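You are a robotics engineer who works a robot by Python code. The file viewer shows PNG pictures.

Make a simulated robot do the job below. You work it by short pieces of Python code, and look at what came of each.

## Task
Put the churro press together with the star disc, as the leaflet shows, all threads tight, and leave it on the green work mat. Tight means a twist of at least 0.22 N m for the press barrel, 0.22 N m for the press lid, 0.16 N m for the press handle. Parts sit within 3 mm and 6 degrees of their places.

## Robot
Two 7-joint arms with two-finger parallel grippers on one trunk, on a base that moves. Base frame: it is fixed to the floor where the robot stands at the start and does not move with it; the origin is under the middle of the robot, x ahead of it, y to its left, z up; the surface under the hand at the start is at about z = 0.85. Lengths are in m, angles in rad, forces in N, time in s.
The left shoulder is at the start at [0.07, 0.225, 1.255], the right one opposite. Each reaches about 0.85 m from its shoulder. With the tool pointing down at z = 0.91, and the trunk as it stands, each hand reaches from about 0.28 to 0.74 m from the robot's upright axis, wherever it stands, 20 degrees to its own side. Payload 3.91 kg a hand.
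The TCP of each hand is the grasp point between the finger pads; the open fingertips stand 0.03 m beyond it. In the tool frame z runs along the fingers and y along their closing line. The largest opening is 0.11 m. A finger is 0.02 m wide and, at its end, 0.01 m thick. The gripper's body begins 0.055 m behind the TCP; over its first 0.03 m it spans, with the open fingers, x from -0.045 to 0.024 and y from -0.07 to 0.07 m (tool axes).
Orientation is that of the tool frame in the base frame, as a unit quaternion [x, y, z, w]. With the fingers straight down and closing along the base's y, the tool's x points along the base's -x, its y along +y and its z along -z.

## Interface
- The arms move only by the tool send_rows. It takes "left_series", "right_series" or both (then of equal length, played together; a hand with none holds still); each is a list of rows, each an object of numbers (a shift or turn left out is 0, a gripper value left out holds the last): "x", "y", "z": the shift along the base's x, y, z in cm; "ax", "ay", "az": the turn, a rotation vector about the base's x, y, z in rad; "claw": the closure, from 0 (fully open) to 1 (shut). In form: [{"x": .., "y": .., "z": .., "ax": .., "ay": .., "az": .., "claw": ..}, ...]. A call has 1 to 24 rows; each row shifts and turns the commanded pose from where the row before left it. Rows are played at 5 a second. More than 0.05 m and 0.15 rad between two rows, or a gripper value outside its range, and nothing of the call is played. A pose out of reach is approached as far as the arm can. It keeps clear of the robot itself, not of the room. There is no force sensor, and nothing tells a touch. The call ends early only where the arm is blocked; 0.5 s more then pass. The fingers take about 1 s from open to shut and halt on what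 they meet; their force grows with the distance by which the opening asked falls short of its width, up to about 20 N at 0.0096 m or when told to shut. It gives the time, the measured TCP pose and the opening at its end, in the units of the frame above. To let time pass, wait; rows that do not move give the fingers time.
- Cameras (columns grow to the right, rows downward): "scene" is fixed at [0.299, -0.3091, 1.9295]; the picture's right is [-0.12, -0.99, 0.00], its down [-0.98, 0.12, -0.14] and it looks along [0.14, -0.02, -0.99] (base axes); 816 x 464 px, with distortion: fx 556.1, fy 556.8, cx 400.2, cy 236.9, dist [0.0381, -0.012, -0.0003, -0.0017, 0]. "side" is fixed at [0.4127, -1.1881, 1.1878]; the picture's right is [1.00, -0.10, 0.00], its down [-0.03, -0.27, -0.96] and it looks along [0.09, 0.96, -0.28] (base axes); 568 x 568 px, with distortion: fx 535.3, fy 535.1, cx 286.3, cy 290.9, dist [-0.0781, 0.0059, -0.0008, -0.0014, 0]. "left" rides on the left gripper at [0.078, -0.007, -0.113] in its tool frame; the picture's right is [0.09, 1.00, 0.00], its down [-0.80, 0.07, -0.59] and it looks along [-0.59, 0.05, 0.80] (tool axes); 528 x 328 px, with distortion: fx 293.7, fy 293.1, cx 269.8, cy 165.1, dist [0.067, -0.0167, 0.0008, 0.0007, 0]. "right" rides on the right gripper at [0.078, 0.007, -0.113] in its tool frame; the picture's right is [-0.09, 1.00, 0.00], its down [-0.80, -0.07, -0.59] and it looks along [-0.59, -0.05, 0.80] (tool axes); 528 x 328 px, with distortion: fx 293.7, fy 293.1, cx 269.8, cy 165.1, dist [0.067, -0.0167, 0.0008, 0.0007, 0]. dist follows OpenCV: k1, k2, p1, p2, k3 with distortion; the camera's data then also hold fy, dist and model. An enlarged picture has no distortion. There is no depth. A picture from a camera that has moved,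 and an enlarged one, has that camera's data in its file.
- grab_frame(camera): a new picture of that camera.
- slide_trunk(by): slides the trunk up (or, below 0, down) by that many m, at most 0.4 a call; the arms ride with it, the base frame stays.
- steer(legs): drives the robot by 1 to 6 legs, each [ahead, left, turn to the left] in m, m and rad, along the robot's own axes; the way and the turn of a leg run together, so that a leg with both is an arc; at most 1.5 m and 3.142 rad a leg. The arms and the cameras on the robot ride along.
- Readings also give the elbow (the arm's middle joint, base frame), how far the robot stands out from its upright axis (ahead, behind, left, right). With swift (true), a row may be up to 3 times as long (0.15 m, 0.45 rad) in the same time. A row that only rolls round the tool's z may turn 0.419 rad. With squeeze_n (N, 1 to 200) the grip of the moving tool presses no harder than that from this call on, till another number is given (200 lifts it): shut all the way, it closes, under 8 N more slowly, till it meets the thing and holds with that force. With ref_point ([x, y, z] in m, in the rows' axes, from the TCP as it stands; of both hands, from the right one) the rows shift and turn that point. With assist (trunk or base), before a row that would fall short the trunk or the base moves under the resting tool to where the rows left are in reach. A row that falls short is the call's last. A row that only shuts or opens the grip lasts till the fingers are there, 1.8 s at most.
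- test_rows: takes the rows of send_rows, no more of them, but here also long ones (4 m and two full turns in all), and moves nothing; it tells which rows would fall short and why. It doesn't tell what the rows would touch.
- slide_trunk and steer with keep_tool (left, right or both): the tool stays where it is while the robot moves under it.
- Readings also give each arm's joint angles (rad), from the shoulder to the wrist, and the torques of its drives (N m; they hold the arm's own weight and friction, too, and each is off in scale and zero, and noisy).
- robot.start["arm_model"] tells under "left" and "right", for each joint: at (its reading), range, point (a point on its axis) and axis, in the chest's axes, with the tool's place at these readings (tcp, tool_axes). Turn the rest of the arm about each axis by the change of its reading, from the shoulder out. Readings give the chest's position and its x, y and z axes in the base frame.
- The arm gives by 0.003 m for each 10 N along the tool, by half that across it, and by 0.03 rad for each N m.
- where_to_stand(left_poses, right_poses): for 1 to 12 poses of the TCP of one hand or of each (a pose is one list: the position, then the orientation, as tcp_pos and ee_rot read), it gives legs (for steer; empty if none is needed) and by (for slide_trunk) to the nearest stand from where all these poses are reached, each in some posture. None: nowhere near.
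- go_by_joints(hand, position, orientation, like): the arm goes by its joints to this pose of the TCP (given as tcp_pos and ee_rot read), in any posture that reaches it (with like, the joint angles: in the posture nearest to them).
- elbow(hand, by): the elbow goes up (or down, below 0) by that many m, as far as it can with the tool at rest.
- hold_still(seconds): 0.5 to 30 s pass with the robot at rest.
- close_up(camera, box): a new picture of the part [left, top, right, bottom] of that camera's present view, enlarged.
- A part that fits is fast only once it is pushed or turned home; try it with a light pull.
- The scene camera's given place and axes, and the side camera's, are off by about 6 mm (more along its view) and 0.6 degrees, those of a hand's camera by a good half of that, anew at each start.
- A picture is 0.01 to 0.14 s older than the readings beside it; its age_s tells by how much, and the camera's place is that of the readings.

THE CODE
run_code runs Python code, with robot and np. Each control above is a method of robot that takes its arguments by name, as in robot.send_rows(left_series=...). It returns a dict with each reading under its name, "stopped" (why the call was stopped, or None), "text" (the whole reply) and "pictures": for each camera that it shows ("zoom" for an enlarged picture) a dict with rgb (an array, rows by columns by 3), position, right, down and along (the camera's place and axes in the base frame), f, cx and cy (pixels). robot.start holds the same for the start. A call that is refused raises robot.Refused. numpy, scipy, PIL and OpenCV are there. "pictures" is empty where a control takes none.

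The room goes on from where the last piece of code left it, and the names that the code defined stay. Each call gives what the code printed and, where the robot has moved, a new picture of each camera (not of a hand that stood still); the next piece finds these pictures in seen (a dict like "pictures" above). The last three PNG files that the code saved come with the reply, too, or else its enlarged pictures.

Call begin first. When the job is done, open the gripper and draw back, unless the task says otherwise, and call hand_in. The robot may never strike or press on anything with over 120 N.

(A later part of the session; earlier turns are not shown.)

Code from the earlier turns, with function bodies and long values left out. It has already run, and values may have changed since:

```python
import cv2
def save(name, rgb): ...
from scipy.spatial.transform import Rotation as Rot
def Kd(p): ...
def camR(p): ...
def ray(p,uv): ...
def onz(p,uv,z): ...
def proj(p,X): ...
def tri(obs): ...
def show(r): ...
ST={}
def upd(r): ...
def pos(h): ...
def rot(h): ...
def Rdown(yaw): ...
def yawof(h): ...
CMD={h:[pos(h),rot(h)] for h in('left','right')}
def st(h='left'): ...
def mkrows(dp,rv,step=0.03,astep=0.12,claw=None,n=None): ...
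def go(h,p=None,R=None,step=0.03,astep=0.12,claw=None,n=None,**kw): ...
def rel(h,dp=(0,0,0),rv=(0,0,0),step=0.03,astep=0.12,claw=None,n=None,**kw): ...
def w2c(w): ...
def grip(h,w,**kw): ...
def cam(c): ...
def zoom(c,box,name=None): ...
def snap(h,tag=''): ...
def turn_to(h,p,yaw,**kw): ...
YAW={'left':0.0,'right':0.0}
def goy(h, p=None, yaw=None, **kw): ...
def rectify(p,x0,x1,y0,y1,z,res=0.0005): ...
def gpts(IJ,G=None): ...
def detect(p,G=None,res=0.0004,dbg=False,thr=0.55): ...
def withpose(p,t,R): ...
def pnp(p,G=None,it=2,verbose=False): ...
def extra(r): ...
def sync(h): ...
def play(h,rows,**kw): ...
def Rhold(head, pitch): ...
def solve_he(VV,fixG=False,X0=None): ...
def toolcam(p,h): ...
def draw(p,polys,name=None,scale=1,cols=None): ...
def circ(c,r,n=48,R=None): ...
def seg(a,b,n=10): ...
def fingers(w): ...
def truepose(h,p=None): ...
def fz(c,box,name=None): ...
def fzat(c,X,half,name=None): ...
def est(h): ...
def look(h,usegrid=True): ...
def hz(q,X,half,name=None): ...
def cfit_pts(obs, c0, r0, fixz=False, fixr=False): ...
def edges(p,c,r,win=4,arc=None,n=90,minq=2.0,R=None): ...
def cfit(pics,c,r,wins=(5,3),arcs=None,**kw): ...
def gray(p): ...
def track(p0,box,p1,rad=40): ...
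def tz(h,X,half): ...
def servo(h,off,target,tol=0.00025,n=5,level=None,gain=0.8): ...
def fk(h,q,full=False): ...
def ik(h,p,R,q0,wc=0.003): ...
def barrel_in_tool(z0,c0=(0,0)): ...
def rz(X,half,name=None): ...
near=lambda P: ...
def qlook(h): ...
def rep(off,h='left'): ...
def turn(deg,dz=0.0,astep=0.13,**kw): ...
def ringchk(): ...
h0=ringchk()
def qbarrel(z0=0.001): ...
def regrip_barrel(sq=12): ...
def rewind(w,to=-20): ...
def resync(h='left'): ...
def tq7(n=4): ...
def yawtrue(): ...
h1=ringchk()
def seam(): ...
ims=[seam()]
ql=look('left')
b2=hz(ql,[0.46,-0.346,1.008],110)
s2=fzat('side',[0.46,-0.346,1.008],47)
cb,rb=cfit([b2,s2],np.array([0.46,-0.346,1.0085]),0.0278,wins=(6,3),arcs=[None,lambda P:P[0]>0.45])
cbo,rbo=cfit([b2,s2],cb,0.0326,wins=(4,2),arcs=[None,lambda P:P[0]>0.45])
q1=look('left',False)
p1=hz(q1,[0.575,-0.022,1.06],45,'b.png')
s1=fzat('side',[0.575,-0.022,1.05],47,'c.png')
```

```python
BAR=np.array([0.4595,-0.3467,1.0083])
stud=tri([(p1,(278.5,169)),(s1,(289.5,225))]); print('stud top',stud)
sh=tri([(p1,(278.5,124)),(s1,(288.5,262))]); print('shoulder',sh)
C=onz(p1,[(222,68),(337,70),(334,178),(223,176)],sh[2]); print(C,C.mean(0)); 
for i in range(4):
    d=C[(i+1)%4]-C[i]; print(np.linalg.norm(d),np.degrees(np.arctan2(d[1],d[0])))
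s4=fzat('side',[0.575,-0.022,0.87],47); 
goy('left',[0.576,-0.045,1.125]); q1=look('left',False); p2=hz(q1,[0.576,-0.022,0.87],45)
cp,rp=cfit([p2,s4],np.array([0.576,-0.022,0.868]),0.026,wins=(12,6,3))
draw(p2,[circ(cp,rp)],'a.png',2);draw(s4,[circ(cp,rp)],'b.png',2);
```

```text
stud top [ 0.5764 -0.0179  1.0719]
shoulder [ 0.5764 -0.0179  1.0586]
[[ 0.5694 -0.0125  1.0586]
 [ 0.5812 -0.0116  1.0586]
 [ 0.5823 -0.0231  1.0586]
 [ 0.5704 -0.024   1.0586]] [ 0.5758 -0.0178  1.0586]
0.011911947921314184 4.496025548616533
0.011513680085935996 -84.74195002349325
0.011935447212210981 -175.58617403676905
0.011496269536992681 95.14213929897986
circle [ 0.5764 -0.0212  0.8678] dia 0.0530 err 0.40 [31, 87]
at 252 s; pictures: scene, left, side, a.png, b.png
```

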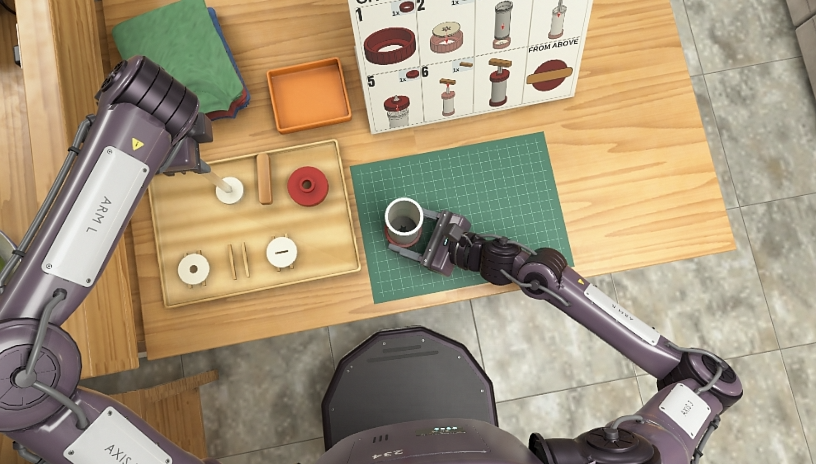

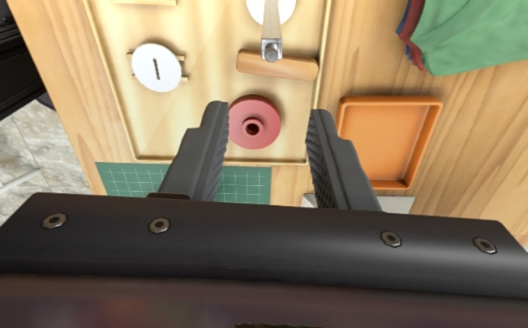

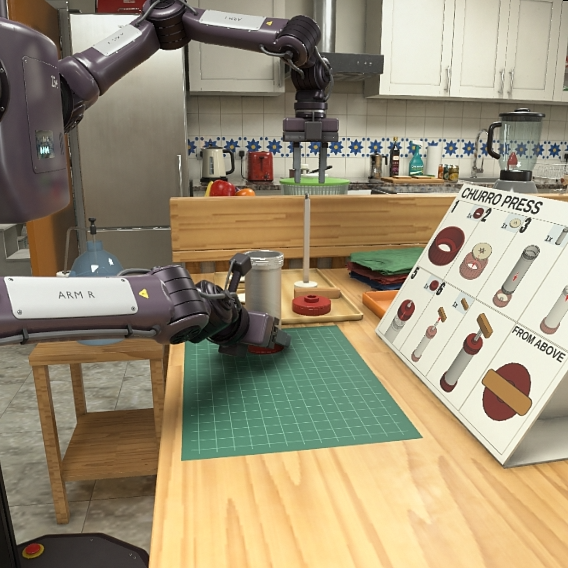

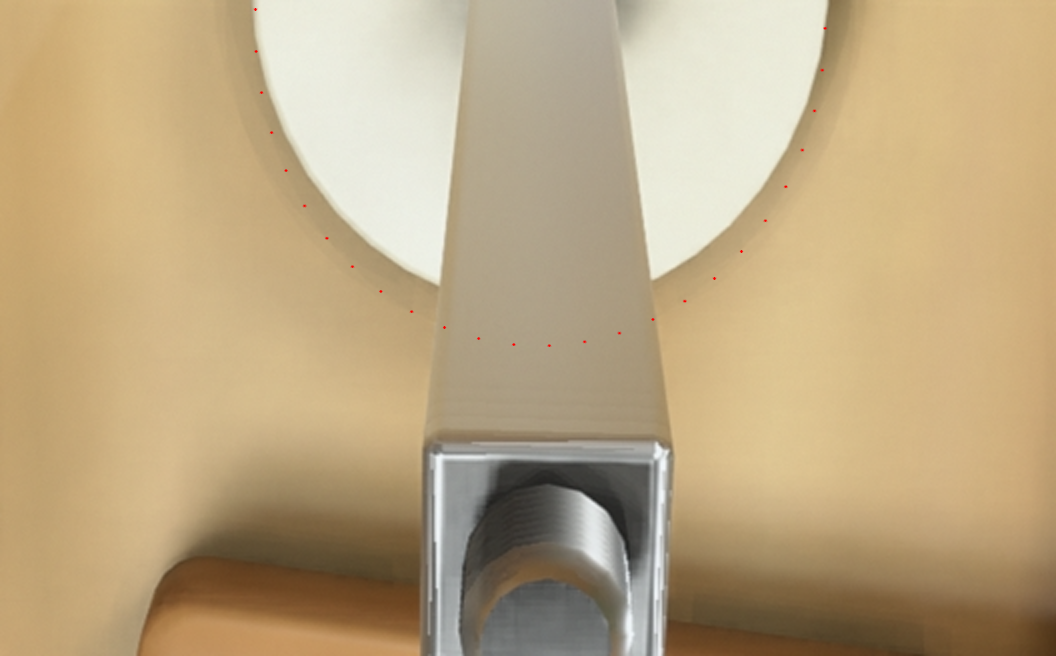

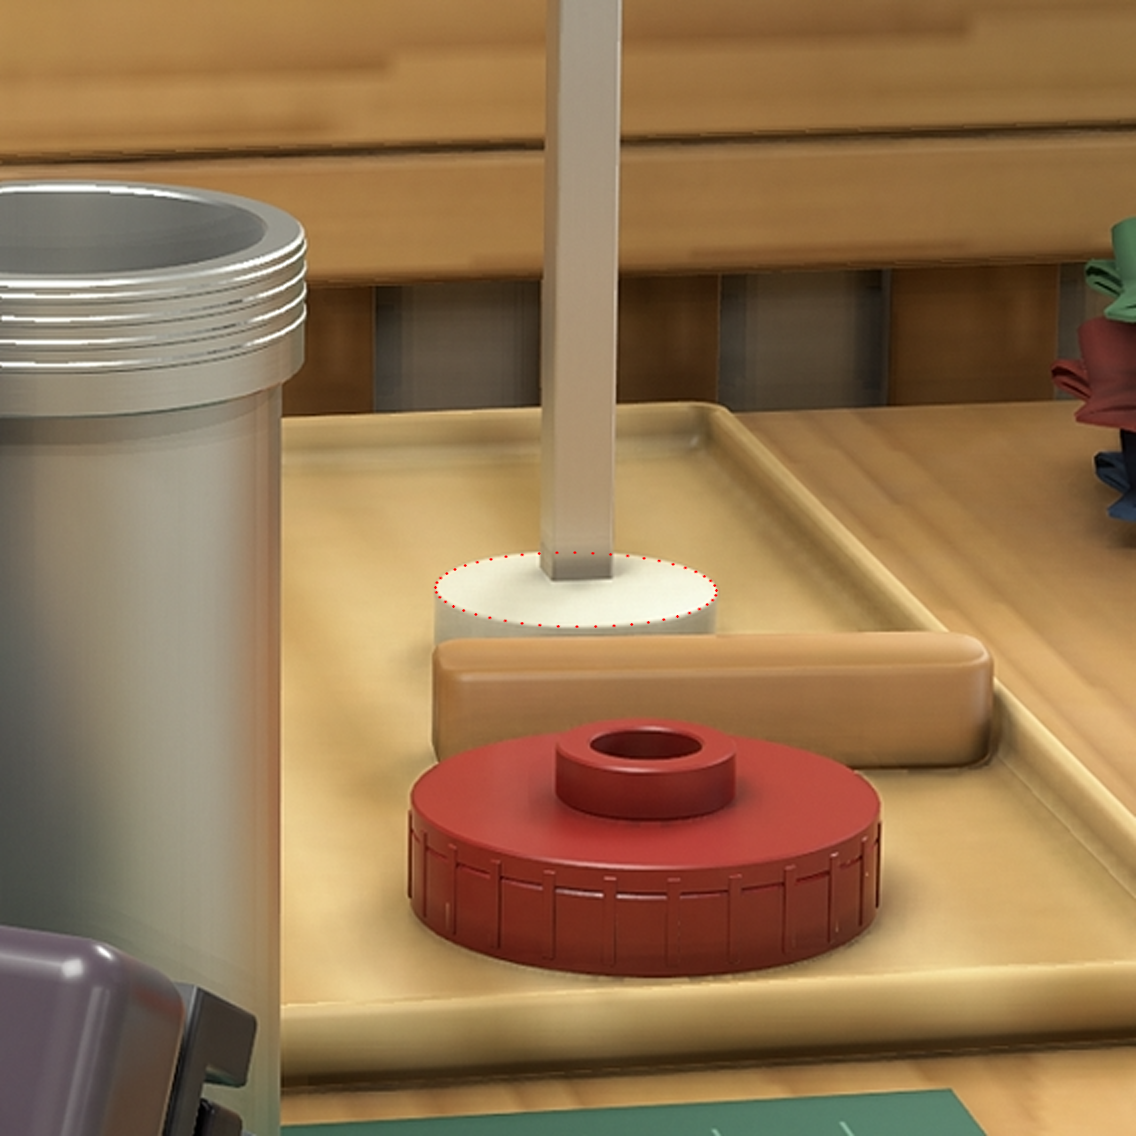

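```python
CMD['left'][1]=Rot.from_rotvec([-0.002,0.001,0.012])*CMD['left'][1]; YAW['left']=np.degrees(np.arctan2(-CMD['left'][1].as_matrix()[0,1],CMD['left'][1].as_matrix()[1,1])); print(YAW)
goy('left',[0.576,-0.018,1.125],-85.3,claw=w2c(0.03))
goy('left',[0.576,-0.018,1.050],step=0.012); st()
q1=look('left',False); p1=hz(q1,[0.576,-0.018,1.05],60,'a.png'); s1=fzat('side',[0.576,-0.018,1.05],47,'b.png')
print(proj(p1,[[0.576,-0.018,1.072],[0.576,-0.018,1.0586]]),q1['tcp'])
```

```text
{'left': np.float64(-88.96853600155792), 'right': 0.0}
left pos [ 0.576  -0.0171  1.051 ] yaw -85.5 z [-0.0011 -0.0071 -1.    ] w 0.0304 | cmd-meas mm [ 0.  -0.9 -1. ] rot [0.0053 0.0012 0.0042]
   q [ 2.126  0.6   -2.361  1.344 -1.223  0.539  0.733] tq [17.13 -0.75  5.52 -3.95 -0.24 -0.06  0.1 ] stopped None t 254.3
[[263.7543 305.0739]
 [264.2904 215.2229]] [ 0.576  -0.0175  1.0505]
at 254 s; pictures: scene, left, side, a.png, b.png
```

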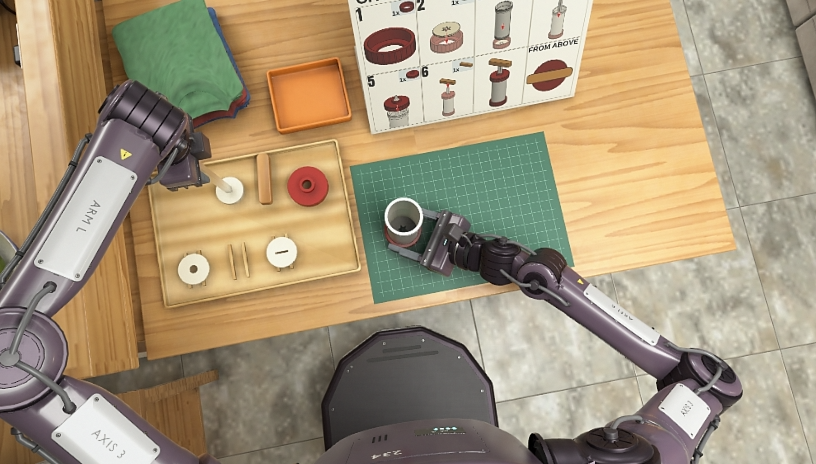

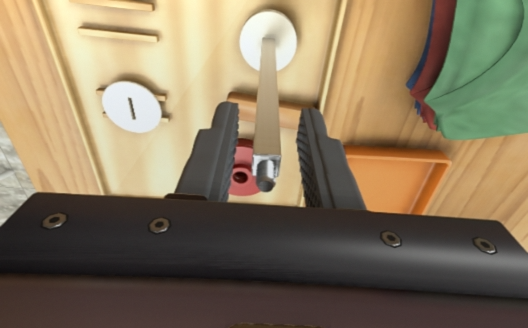

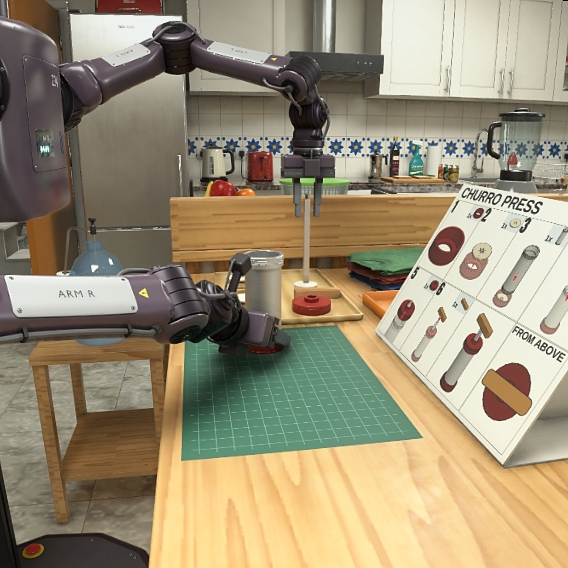

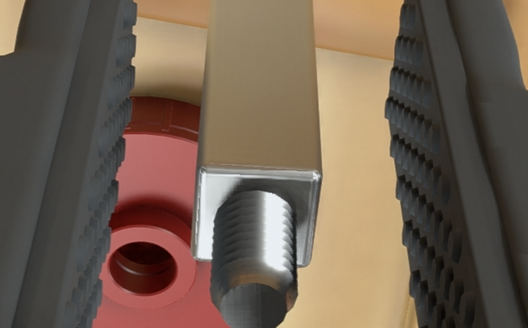

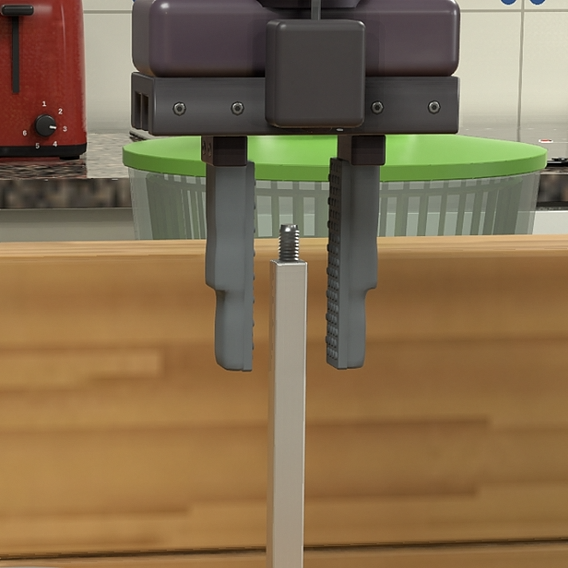

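```python
rel('left',[-0.0006,0,0],[0.003,0,0])
grip('left',0.017); grip('left',0.0,squeeze_n=7.5); grip('left',0.0,squeeze_n=200); st()
rel('left',[0,0,0.008],n=2); rel('left',[0,0,0.04],step=0.015); st()
def piston_in_tool():
    t1=tz('left',[0,0,0.183],50)
    c,r=cfit([t1],np.array([0,0,0.1835]),0.0265,wins=(14,6,3),fixr=False,fixz=True,arcs=[lambda P:(abs(P[1])>0.016)|(P[0]>0)])
    return t1,c,r
t1,c,r=piston_in_tool(); draw(t1,[circ(c,r)],'a.png',2);
s3=fzat('side',[0.576,-0.018,1.0],70,'b.png')
```

```text
left pos [ 0.5765 -0.018   1.0501] yaw -85.7 z [-0.0001  0.0028 -1.    ] w 0.0117 | cmd-meas mm [-1.1  0.  -0.1] rot [-0.0016  0.0022  0.0071]
   q [ 2.126  0.597 -2.361  1.346 -1.227  0.534  0.735] tq [18.14 -1.35  5.25 -4.51 -0.41  0.02 -0.04] stopped None t 257.4
left pos [ 0.5762 -0.0167  1.0991] yaw -85.7 z [-0.0001  0.0028 -1.    ] w 0.0117 | cmd-meas mm [-0.8 -1.3 -1.1] rot [-0.0016  0.0022  0.0071]
   q [ 2.204  0.576 -2.353  1.312 -1.321  0.599  0.677] tq [17.79 -2.02  4.98 -4.43 -0.32  0.03 -0.01] stopped None t 259.1
circle [-0.0004  0.0001  0.1835] dia 0.0533 err 0.29 [63]
at 259 s; pictures: scene, left, side, a.png, b.png
```

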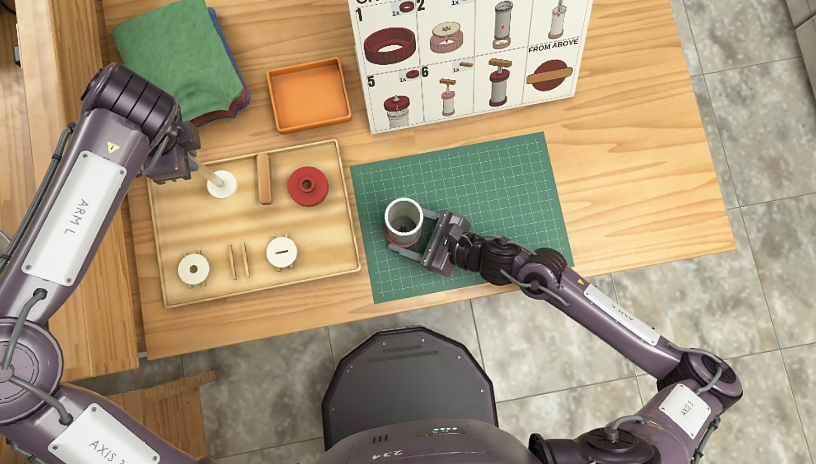

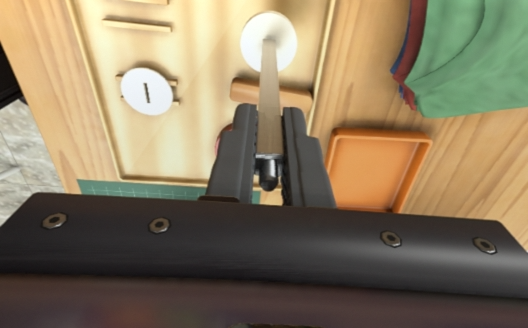

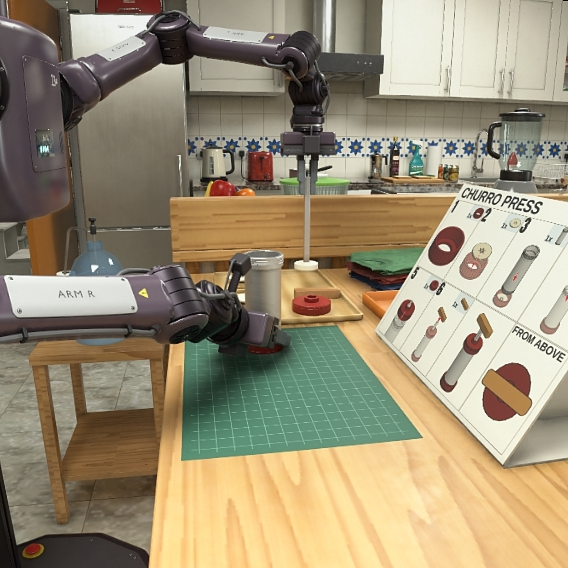

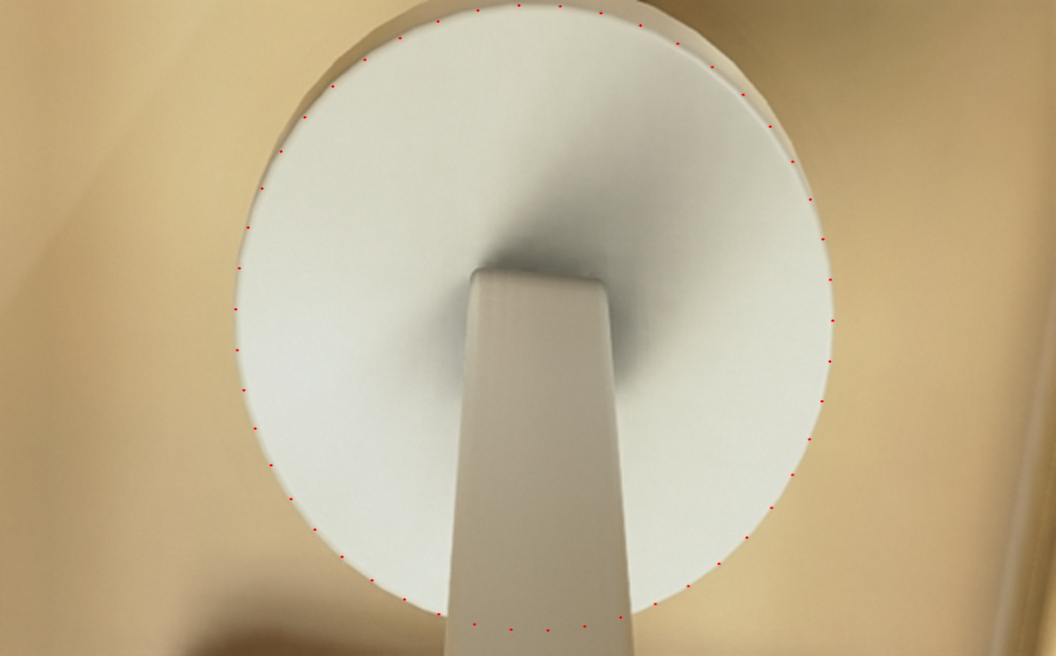

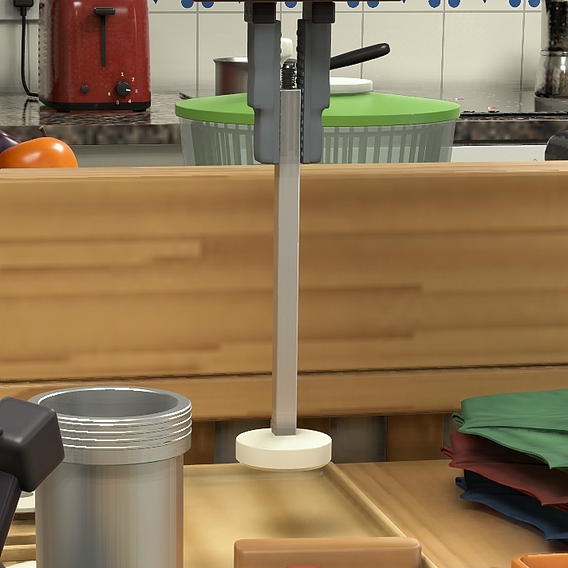

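```python
PB=np.array([-0.0004,0.0001,0.196])
rows=mkrows(np.array([0.50,-0.17,1.235])-CMD['left'][0],np.array([0,0,np.radians(-120-YAW['left'])]))+mkrows(np.array([BAR[0]-0.50,BAR[1]+0.17,0]),np.zeros(3))
print(robot.test_rows(left_series=rows)['text'])
goy('left',[0.50,-0.17,1.235],-120,step=0.025)
goy('left',[BAR[0],BAR[1],1.235],step=0.02); st()
t1,c,r=piston_in_tool()
goy('left',[BAR[0],BAR[1],1.215],step=0.01)
ql=look('left'); pb=ql['tcp']+ql['R'].apply(PB); print(pb,ql['R'].as_matrix()[:,2])
l1=hz(ql,BAR,60); s2=fzat('side',BAR+[0,0,0.01],47)
draw(l1,[circ(pb+[0,0,0.0125],0.0266),circ(BAR,0.0326)],'a.png',2); draw(s2,[circ(pb,0.0266),circ(BAR,0.0278)],'b.png',2);
```

```text
every row is in reach
left pos [ 0.4605 -0.3465  1.2349] yaw -120.2 z [-0.002   0.0035 -1.    ] w 0.0117 | cmd-meas mm [-1.  -0.2  0.1] rot [-0.0012 -0.0008  0.0027]
   q [ 2.539 -0.012 -2.082  1.431 -1.241  1.026  0.827] tq [14.14  8.66  3.31 -7.05 -0.34  0.09  0.08] stopped None t 264.8
circle [0.0005 0.     0.1835] dia 0.0544 err 0.99 [51]
grid (99, 99) true-est [ 1.3243 -0.3971  2.2997] rot [ 0.8639  0.9147 -0.958 ]
[ 0.4604 -0.3464  1.0208] [-0.0025  0.0037 -1.    ]
at 266 s; pictures: scene, left, side, a.png, b.png
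```

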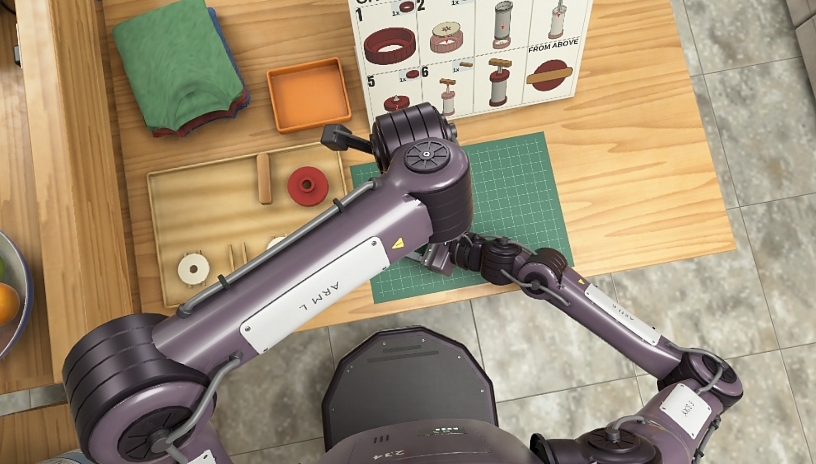

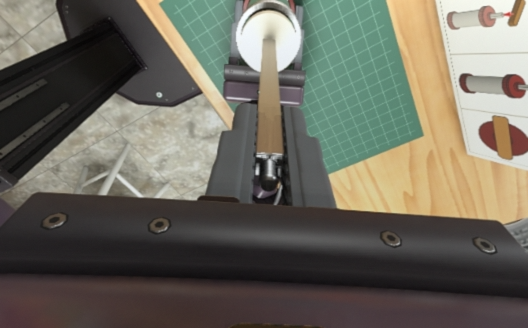

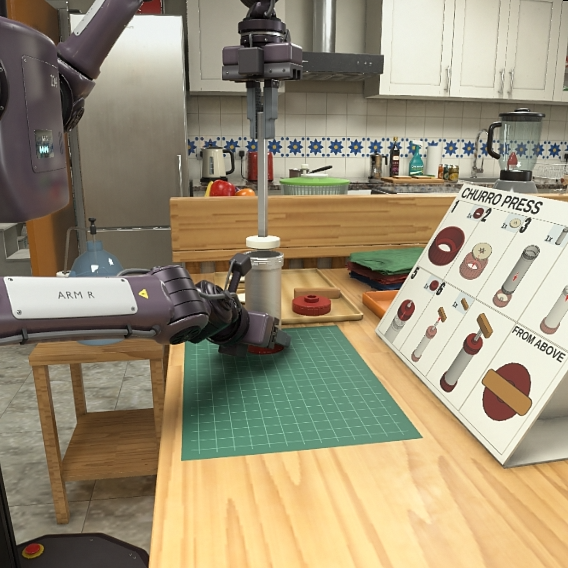

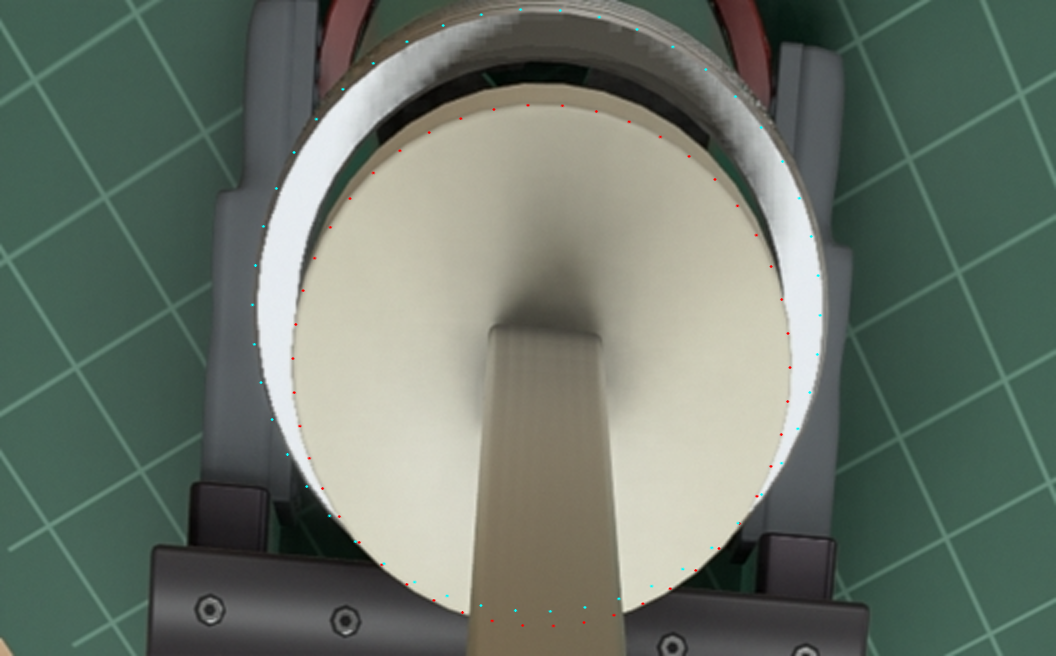

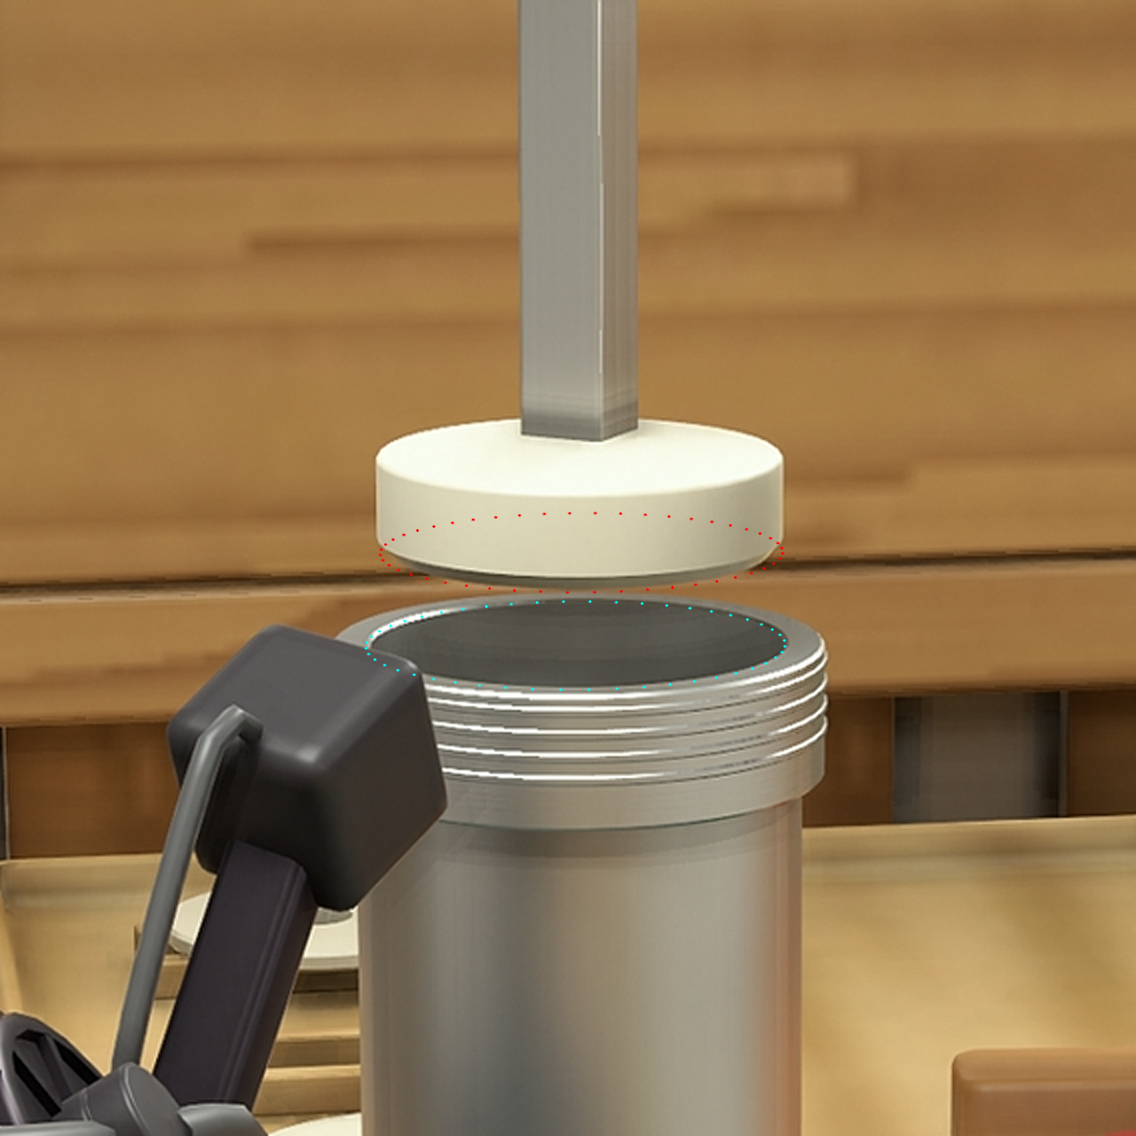

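```python
rel('left',[-0.0004,-0.0005,-0.008],n=2); ql=rep(PB); z0=ql['tcp'][2]-CMD['left'][0][2]
ok=True
for k in range(6):
    rel('left',[0,0,-0.003]); ql=rep(PB)
    if ql['grid'] and ql['tcp'][2]-CMD['left'][0][2]-z0>0.0015: ok=False; break
s2=fzat('side',BAR+[0,0,0.01],47,'b.png')
```

```text
cmd z 1.2070 true-cmd z 0.76 pt [ 0.4594 -0.347   1.0118] axis [-0.0028  0.0024] yaw -120.2 True tq [14.04  8.53 -6.98  0.11] w 0.0117
cmd z 1.2040 true-cmd z 0.81 pt [ 0.4594 -0.3472  1.0088] axis [-0.0042  0.0024] yaw -120.2 True tq [13.74  9.23 -6.35  0.02] w 0.0117
cmd z 1.2010 true-cmd z 1.13 pt [ 0.4596 -0.347   1.0061] axis [-0.0023  0.0026] yaw -120.2 True tq [13.88  8.33 -6.94  0.08] w 0.0117
cmd z 1.1980 true-cmd z 0.92 pt [ 0.4593 -0.3466  1.0029] axis [-0.0029  0.003 ] yaw -120.1 True tq [13.46  8.83 -6.58  0.03] w 0.0117
cmd z 1.1950 true-cmd z 0.94 pt [ 0.4594 -0.3464  0.9999] axis [-0.002   0.0028] yaw -120.2 True tq [13.98  8.28 -6.36  0.02] w 0.0117
cmd z 1.1920 true-cmd z 0.86 pt [ 0.459  -0.3465  0.9969] axis [-0.0011  0.0026] yaw -120.2 True tq [13.25  8.65 -6.03 -0.01] w 0.0117
cmd z 1.1890 true-cmd z 0.43 pt [ 0.4595 -0.3467  0.9934] axis [-0.0038  0.0033] yaw -120.2 True tq [14.41  8.87 -5.64  0.05] w 0.0117
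at 269 s; pictures: scene, left, side, b.png
```

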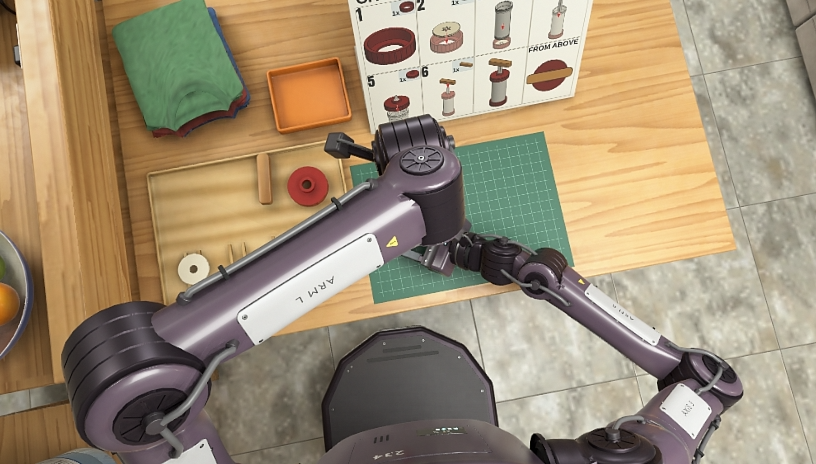

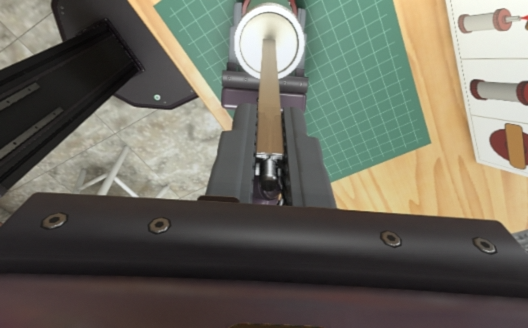

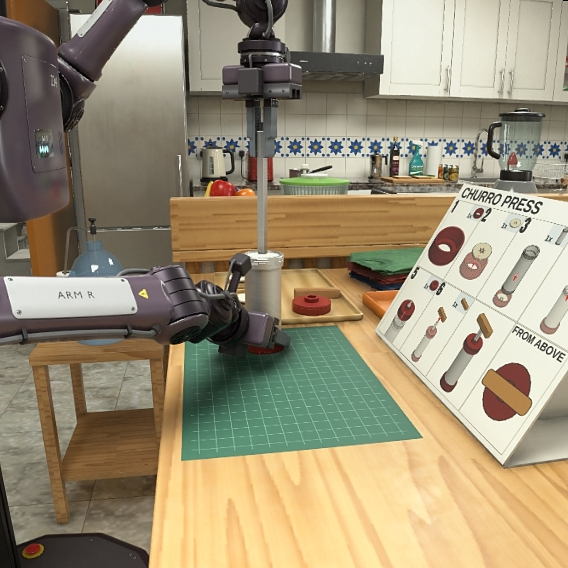

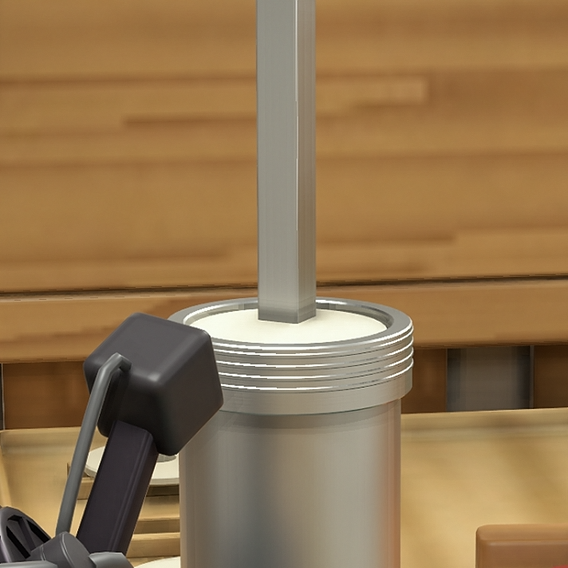

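```python
r0=zoom('left',[215,135,325,203])
for k in range(12):
    X=ql['tcp']+ql['R'].apply(PB); rem=X[2]-0.8635
    if rem<0.001: break
    e=BAR[:2]+[0,0.0004]-ql['tcp'][:2]
    rel('left',[0.5*e[0],0.5*e[1],-min(0.02,rem)],step=0.007); ql=rep(PB)
    if ql['grid'] and ql['tcp'][2]-CMD['left'][0][2]-z0>0.002: print('blocked'); break
else: pass
z0=ql['tcp'][2]-CMD['left'][0][2]
for k in range(6):
    rel('left',[0,0,-0.0015]); ql=rep(PB)
    if ql['grid'] and ql['tcp'][2]-CMD['left'][0][2]-z0>0.001: break
r1=zoom('left',[215,135,325,203]); save('a.png',np.hstack([r0['rgb'],r1['rgb']]))
s2=fzat('side',BAR+[0,0,0.03],47,'b.png')
```

```text
cmd z 1.1690 true-cmd z 1.53 pt [ 0.4591 -0.3468  0.9745] axis [-0.0019  0.0023] yaw -120.2 True tq [14.8   8.24 -5.72  0.03] w 0.0117
cmd z 1.1490 true-cmd z 0.84 pt [ 0.4591 -0.3464  0.9538] axis [-0.0009  0.002 ] yaw -120.1 True tq [14.57  7.47 -5.4   0.06] w 0.0117
cmd z 1.1290 true-cmd z 0.38 pt [ 0.4591 -0.3464  0.9334] axis [-0.002   0.0014] yaw -120.1 True tq [14.46  6.39 -5.75  0.03] w 0.0117
cmd z 1.1090 true-cmd z 0.27 pt [ 0.4591 -0.3462  0.9133] axis [-0.0013  0.0013] yaw -120.2 True tq [15.29  6.34 -5.51 -0.08] w 0.0117
cmd z 1.0890 true-cmd z -0.10 pt [ 0.4588 -0.3466  0.8929] axis [-0.0008  0.0026] yaw -120.2 True tq [14.67  6.52 -5.95 -0.03] w 0.0117
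cmd z 1.0690 true-cmd z -0.87 pt [ 0.4595 -0.346   0.8721] axis [-0.004   0.0027] yaw -120.2 True tq [16.05  7.13 -4.61  0.08] w 0.0117
cmd z 1.0604 true-cmd z 0.17 pt [ 0.4593 -0.3461  0.8645] axis [-0.0021  0.0024] yaw -120.2 True tq [14.81  7.75 -4.48  0.2 ] w 0.0117
cmd z 1.0593 true-cmd z -0.22 pt [ 0.4589 -0.3463  0.8631] axis [-0.0005  0.0016] yaw -120.2 True tq [15.2   6.39 -4.92  0.01] w 0.0117
cmd z 1.0578 true-cmd z 0.38 pt [ 0.4588 -0.3464  0.8622] axis [-0.0003  0.0012] yaw -120.2 True tq [15.07  7.82 -3.99  0.08] w 0.0117
cmd z 1.0563 true-cmd z 0.67 pt [ 0.4587 -0.3464  0.861 ] axis [-0.001   0.0016] yaw -120.2 True tq [14.78  6.11 -4.54  0.1 ] w 0.0117
cmd z 1.0548 true-cmd z -0.10 pt [ 0.4586 -0.3465  0.8587] axis [0.0001 0.0011] yaw -120.2 True tq [14.99  5.88 -4.33  0.03] w 0.0117
cmd z 1.0533 true-cmd z 0.82 pt [ 0.4587 -0.3463  0.8581] axis [-0.0014  0.0014] yaw -120.2 True tq [14.51  6.54 -4.01  0.06] w 0.0117
at 278 s; pictures: scene, left, side, a.png, b.png
```

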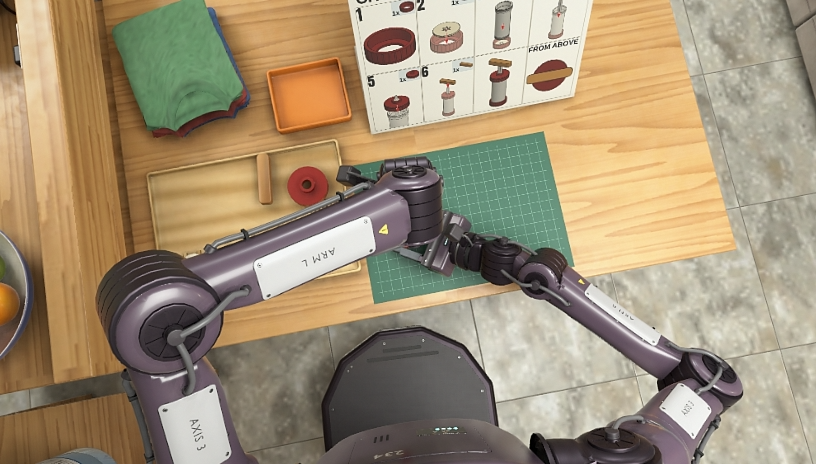

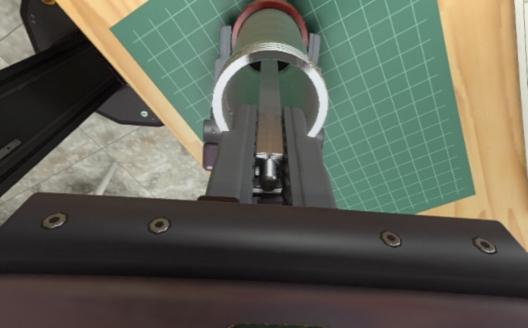

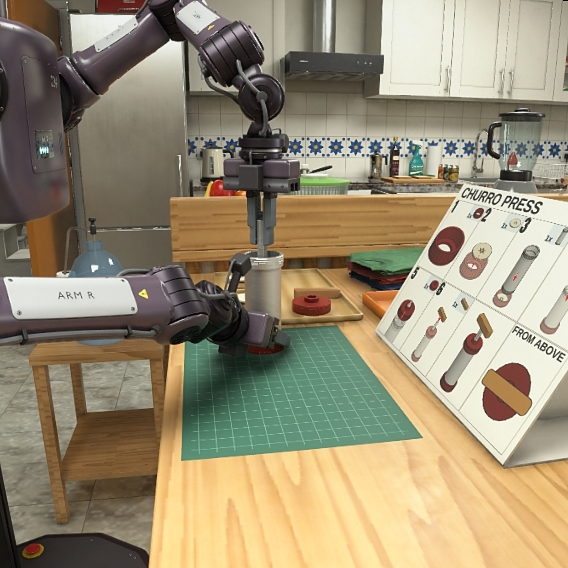

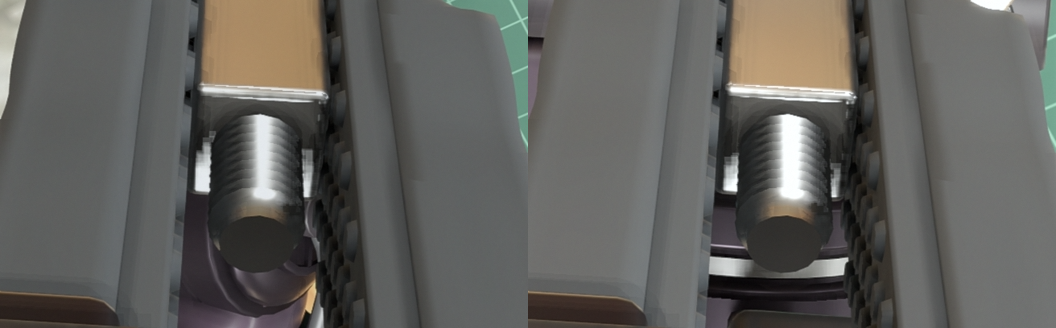

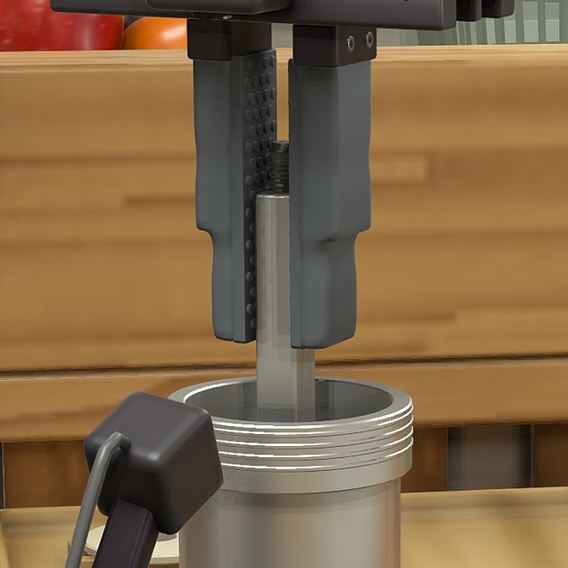

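```python
rel('left',[0,0,-0.0015]); ql=rep(PB)
rel('left',[0,0,0.002]); ql=rep(PB)
grip('left',0.04); resync()
rel('left',[0,0,0.06],step=0.015); resync()
ql=look('left'); p1=hz(ql,[BAR[0],BAR[1],1.065],50,'a.png'); s2=fzat('side',BAR+[0,0,0.04],47,'b.png')
print(proj(p1,[[BAR[0],BAR[1],1.0762],[BAR[0],BAR[1],1.0628]]),proj(s2,[[BAR[0],BAR[1],1.0762],[BAR[0],BAR[1],1.0628]]))
```

```text
cmd z 1.0518 true-cmd z 2.16 pt [ 0.4588 -0.3462  0.858 ] axis [-0.0013  0.0004] yaw -120.2 True tq [13.08  5.36 -3.53  0.04] w 0.0117
cmd z 1.0538 true-cmd z 0.14 pt [ 0.4588 -0.3461  0.858 ] axis [0.0004 0.0018] yaw -120.2 True tq [15.2   6.64 -3.78  0.13] w 0.0117
grid (88, 88) true-est [ 0.0653 -0.164  -0.0209] rot [ 0.5073 -1.9304 -1.5778]
[[267.6629 210.8882]
 [267.0561 156.0726]] [[285.3401 180.3867]
 [285.8038 231.7908]]
at 281 s; pictures: scene, left, side, a.png, b.png
```

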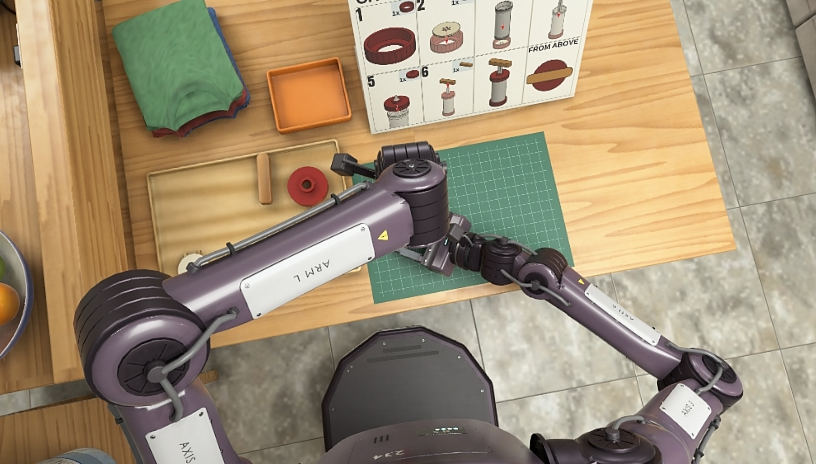

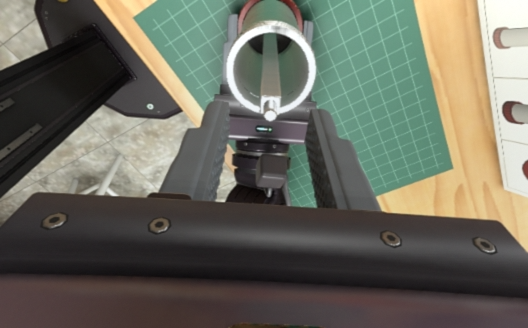

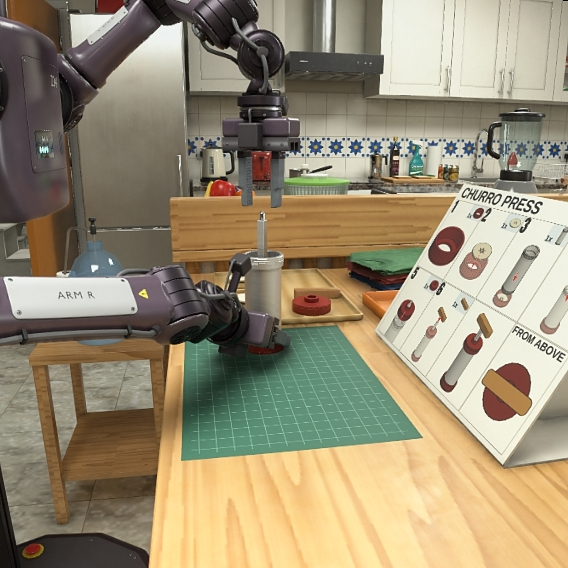

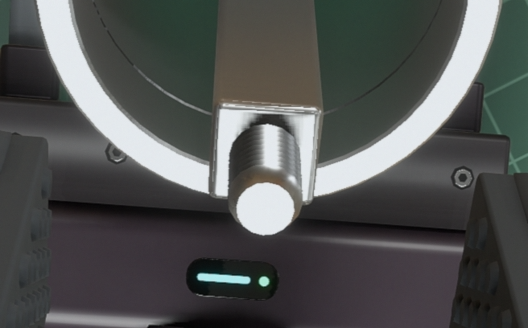

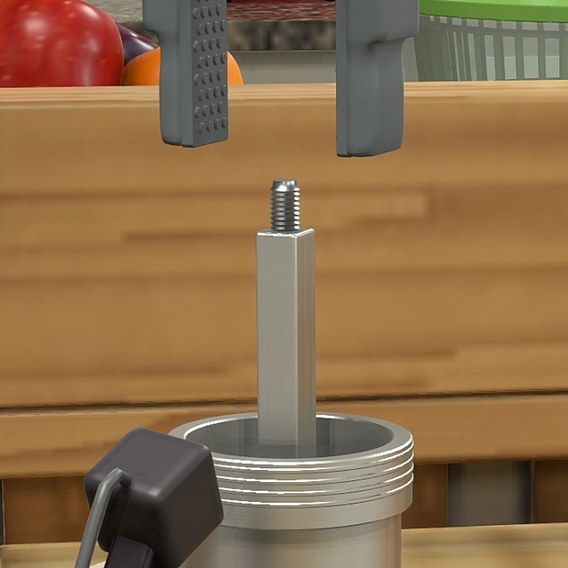

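```python
STUD=tri([(p1,(265.5,208)),(s2,(285.5,181))]); print(STUD)
goy('left',[0.48,-0.27,1.125],claw=w2c(0.095))
goy('left',[0.565,-0.185,1.05],-90)
goy('left',[0.565,-0.185,0.955],step=0.025); st()
q1=look('left'); l1=hz(q1,[0.566,-0.172,0.875],110,'a.png'); s1=fzat('side',[0.566,-0.172,0.875],47,'b.png')
```

```text
[ 0.4595 -0.3464  1.076 ]
left pos [ 0.5641 -0.1857  0.9544] yaw -90.4 z [-0.0014  0.0042 -1.    ] w 0.0947 | cmd-meas mm [0.9 0.7 0.6] rot [-0.0029  0.0008  0.0071]
   q [ 1.881  0.312 -2.225  1.367 -1.079  0.393  1.045] tq [18.36  1.52  5.48 -3.39 -0.39  0.05 -0.04] stopped None t 285.9
grid (15, 15) true-est [ 1.8807 -0.9342  0.3347] rot [ 9.2511 -1.0268 -4.5697]
at 286 s; pictures: scene, left, side, a.png, b.png
```

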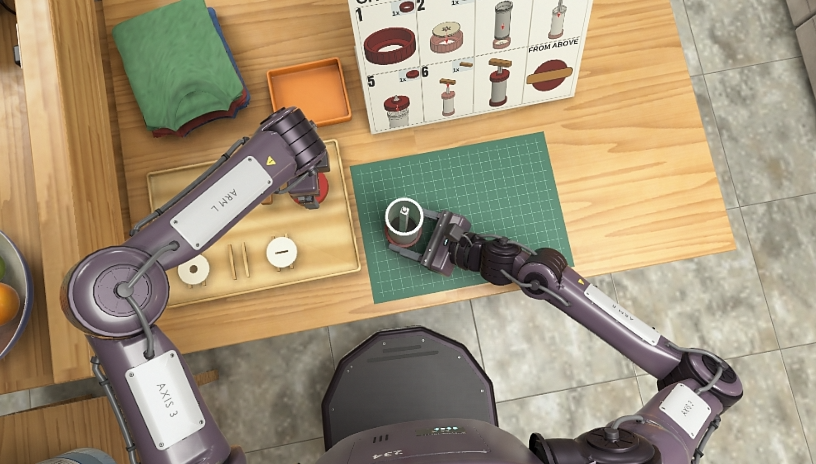

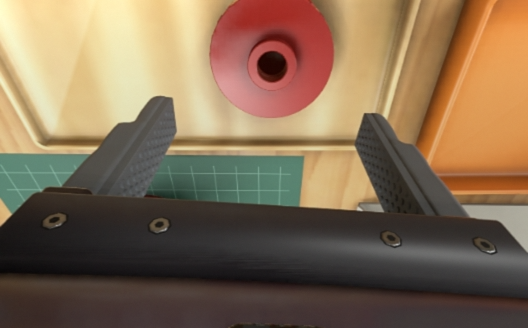

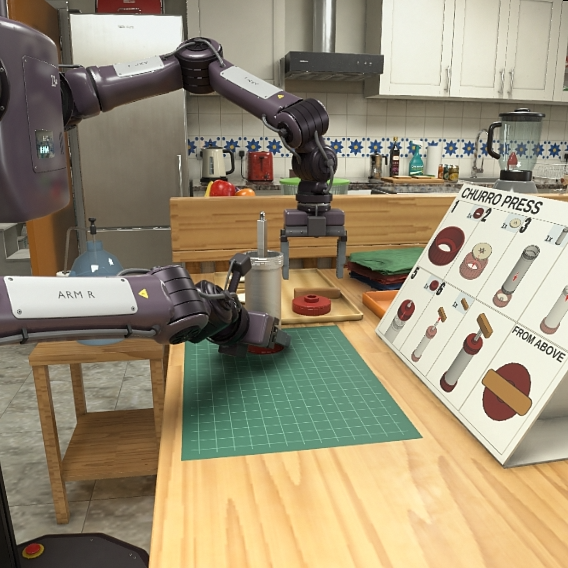

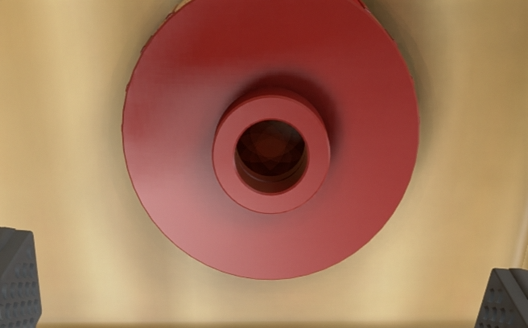

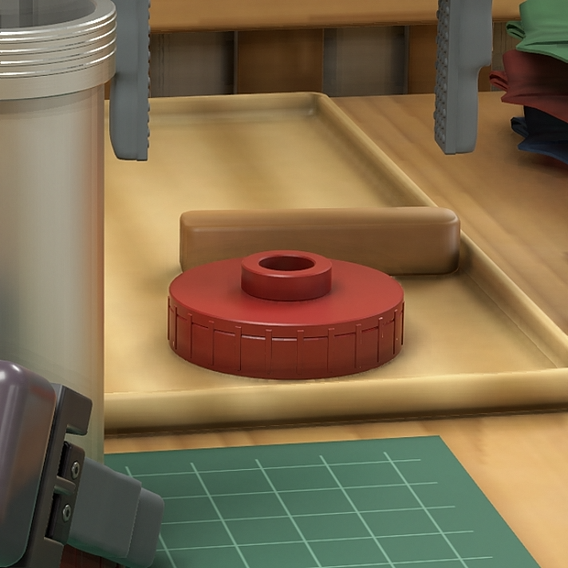

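```python
q1=look('left',False); l1=withpose(l1,q1['position'],Rot.from_matrix(camR(q1)))
c,r,e=cfit_pts([(l1,[(123,128),(420,128),(272,279),(165,232),(375,232)]),(s1,[(169,288),(404,289),(286,324)])],[0.566,-0.172,0.872],0.038); print(c,r,e)
cl,rl=cfit([l1,s1],c,r,wins=(3,2))
c,r,e=cfit_pts([(l1,[(234,157),(309,157),(271,120),(271,195)]),(s1,[(259,262),(315,262),(287,255),(287,270)])],[0.566,-0.172,0.882],0.009); print(c,r,e)
ch,rh=cfit([l1,s1],c,r,wins=(2,))
cbs,rbs=cfit([l1,s1],ch,0.0147,wins=(3,2))
draw(l1,[circ(cl,rl),circ(ch,rh),circ(cbs,rbs)],'a.png',2); draw(s1,[circ(cl,rl),circ(ch,rh),circ(cbs,rbs),circ([cl[0],cl[1],0.854],rl)],'b.png',2);
```

```text
[ 0.5658 -0.1699  0.8729] 0.038850579676138114 0.3333820693673831
circle [ 0.5653 -0.1701  0.8726] dia 0.0783 err 0.38 [70, 49]
[ 0.5657 -0.1705  0.8819] 0.009536206536762303 0.26191887613450027
circle [ 0.5655 -0.1703  0.8819] dia 0.0191 err 0.46 [86, 56]
circle [ 0.5656 -0.17    0.8816] dia 0.0295 err 0.43 [90, 60]
at 286 s; pictures: a.png, b.png
```

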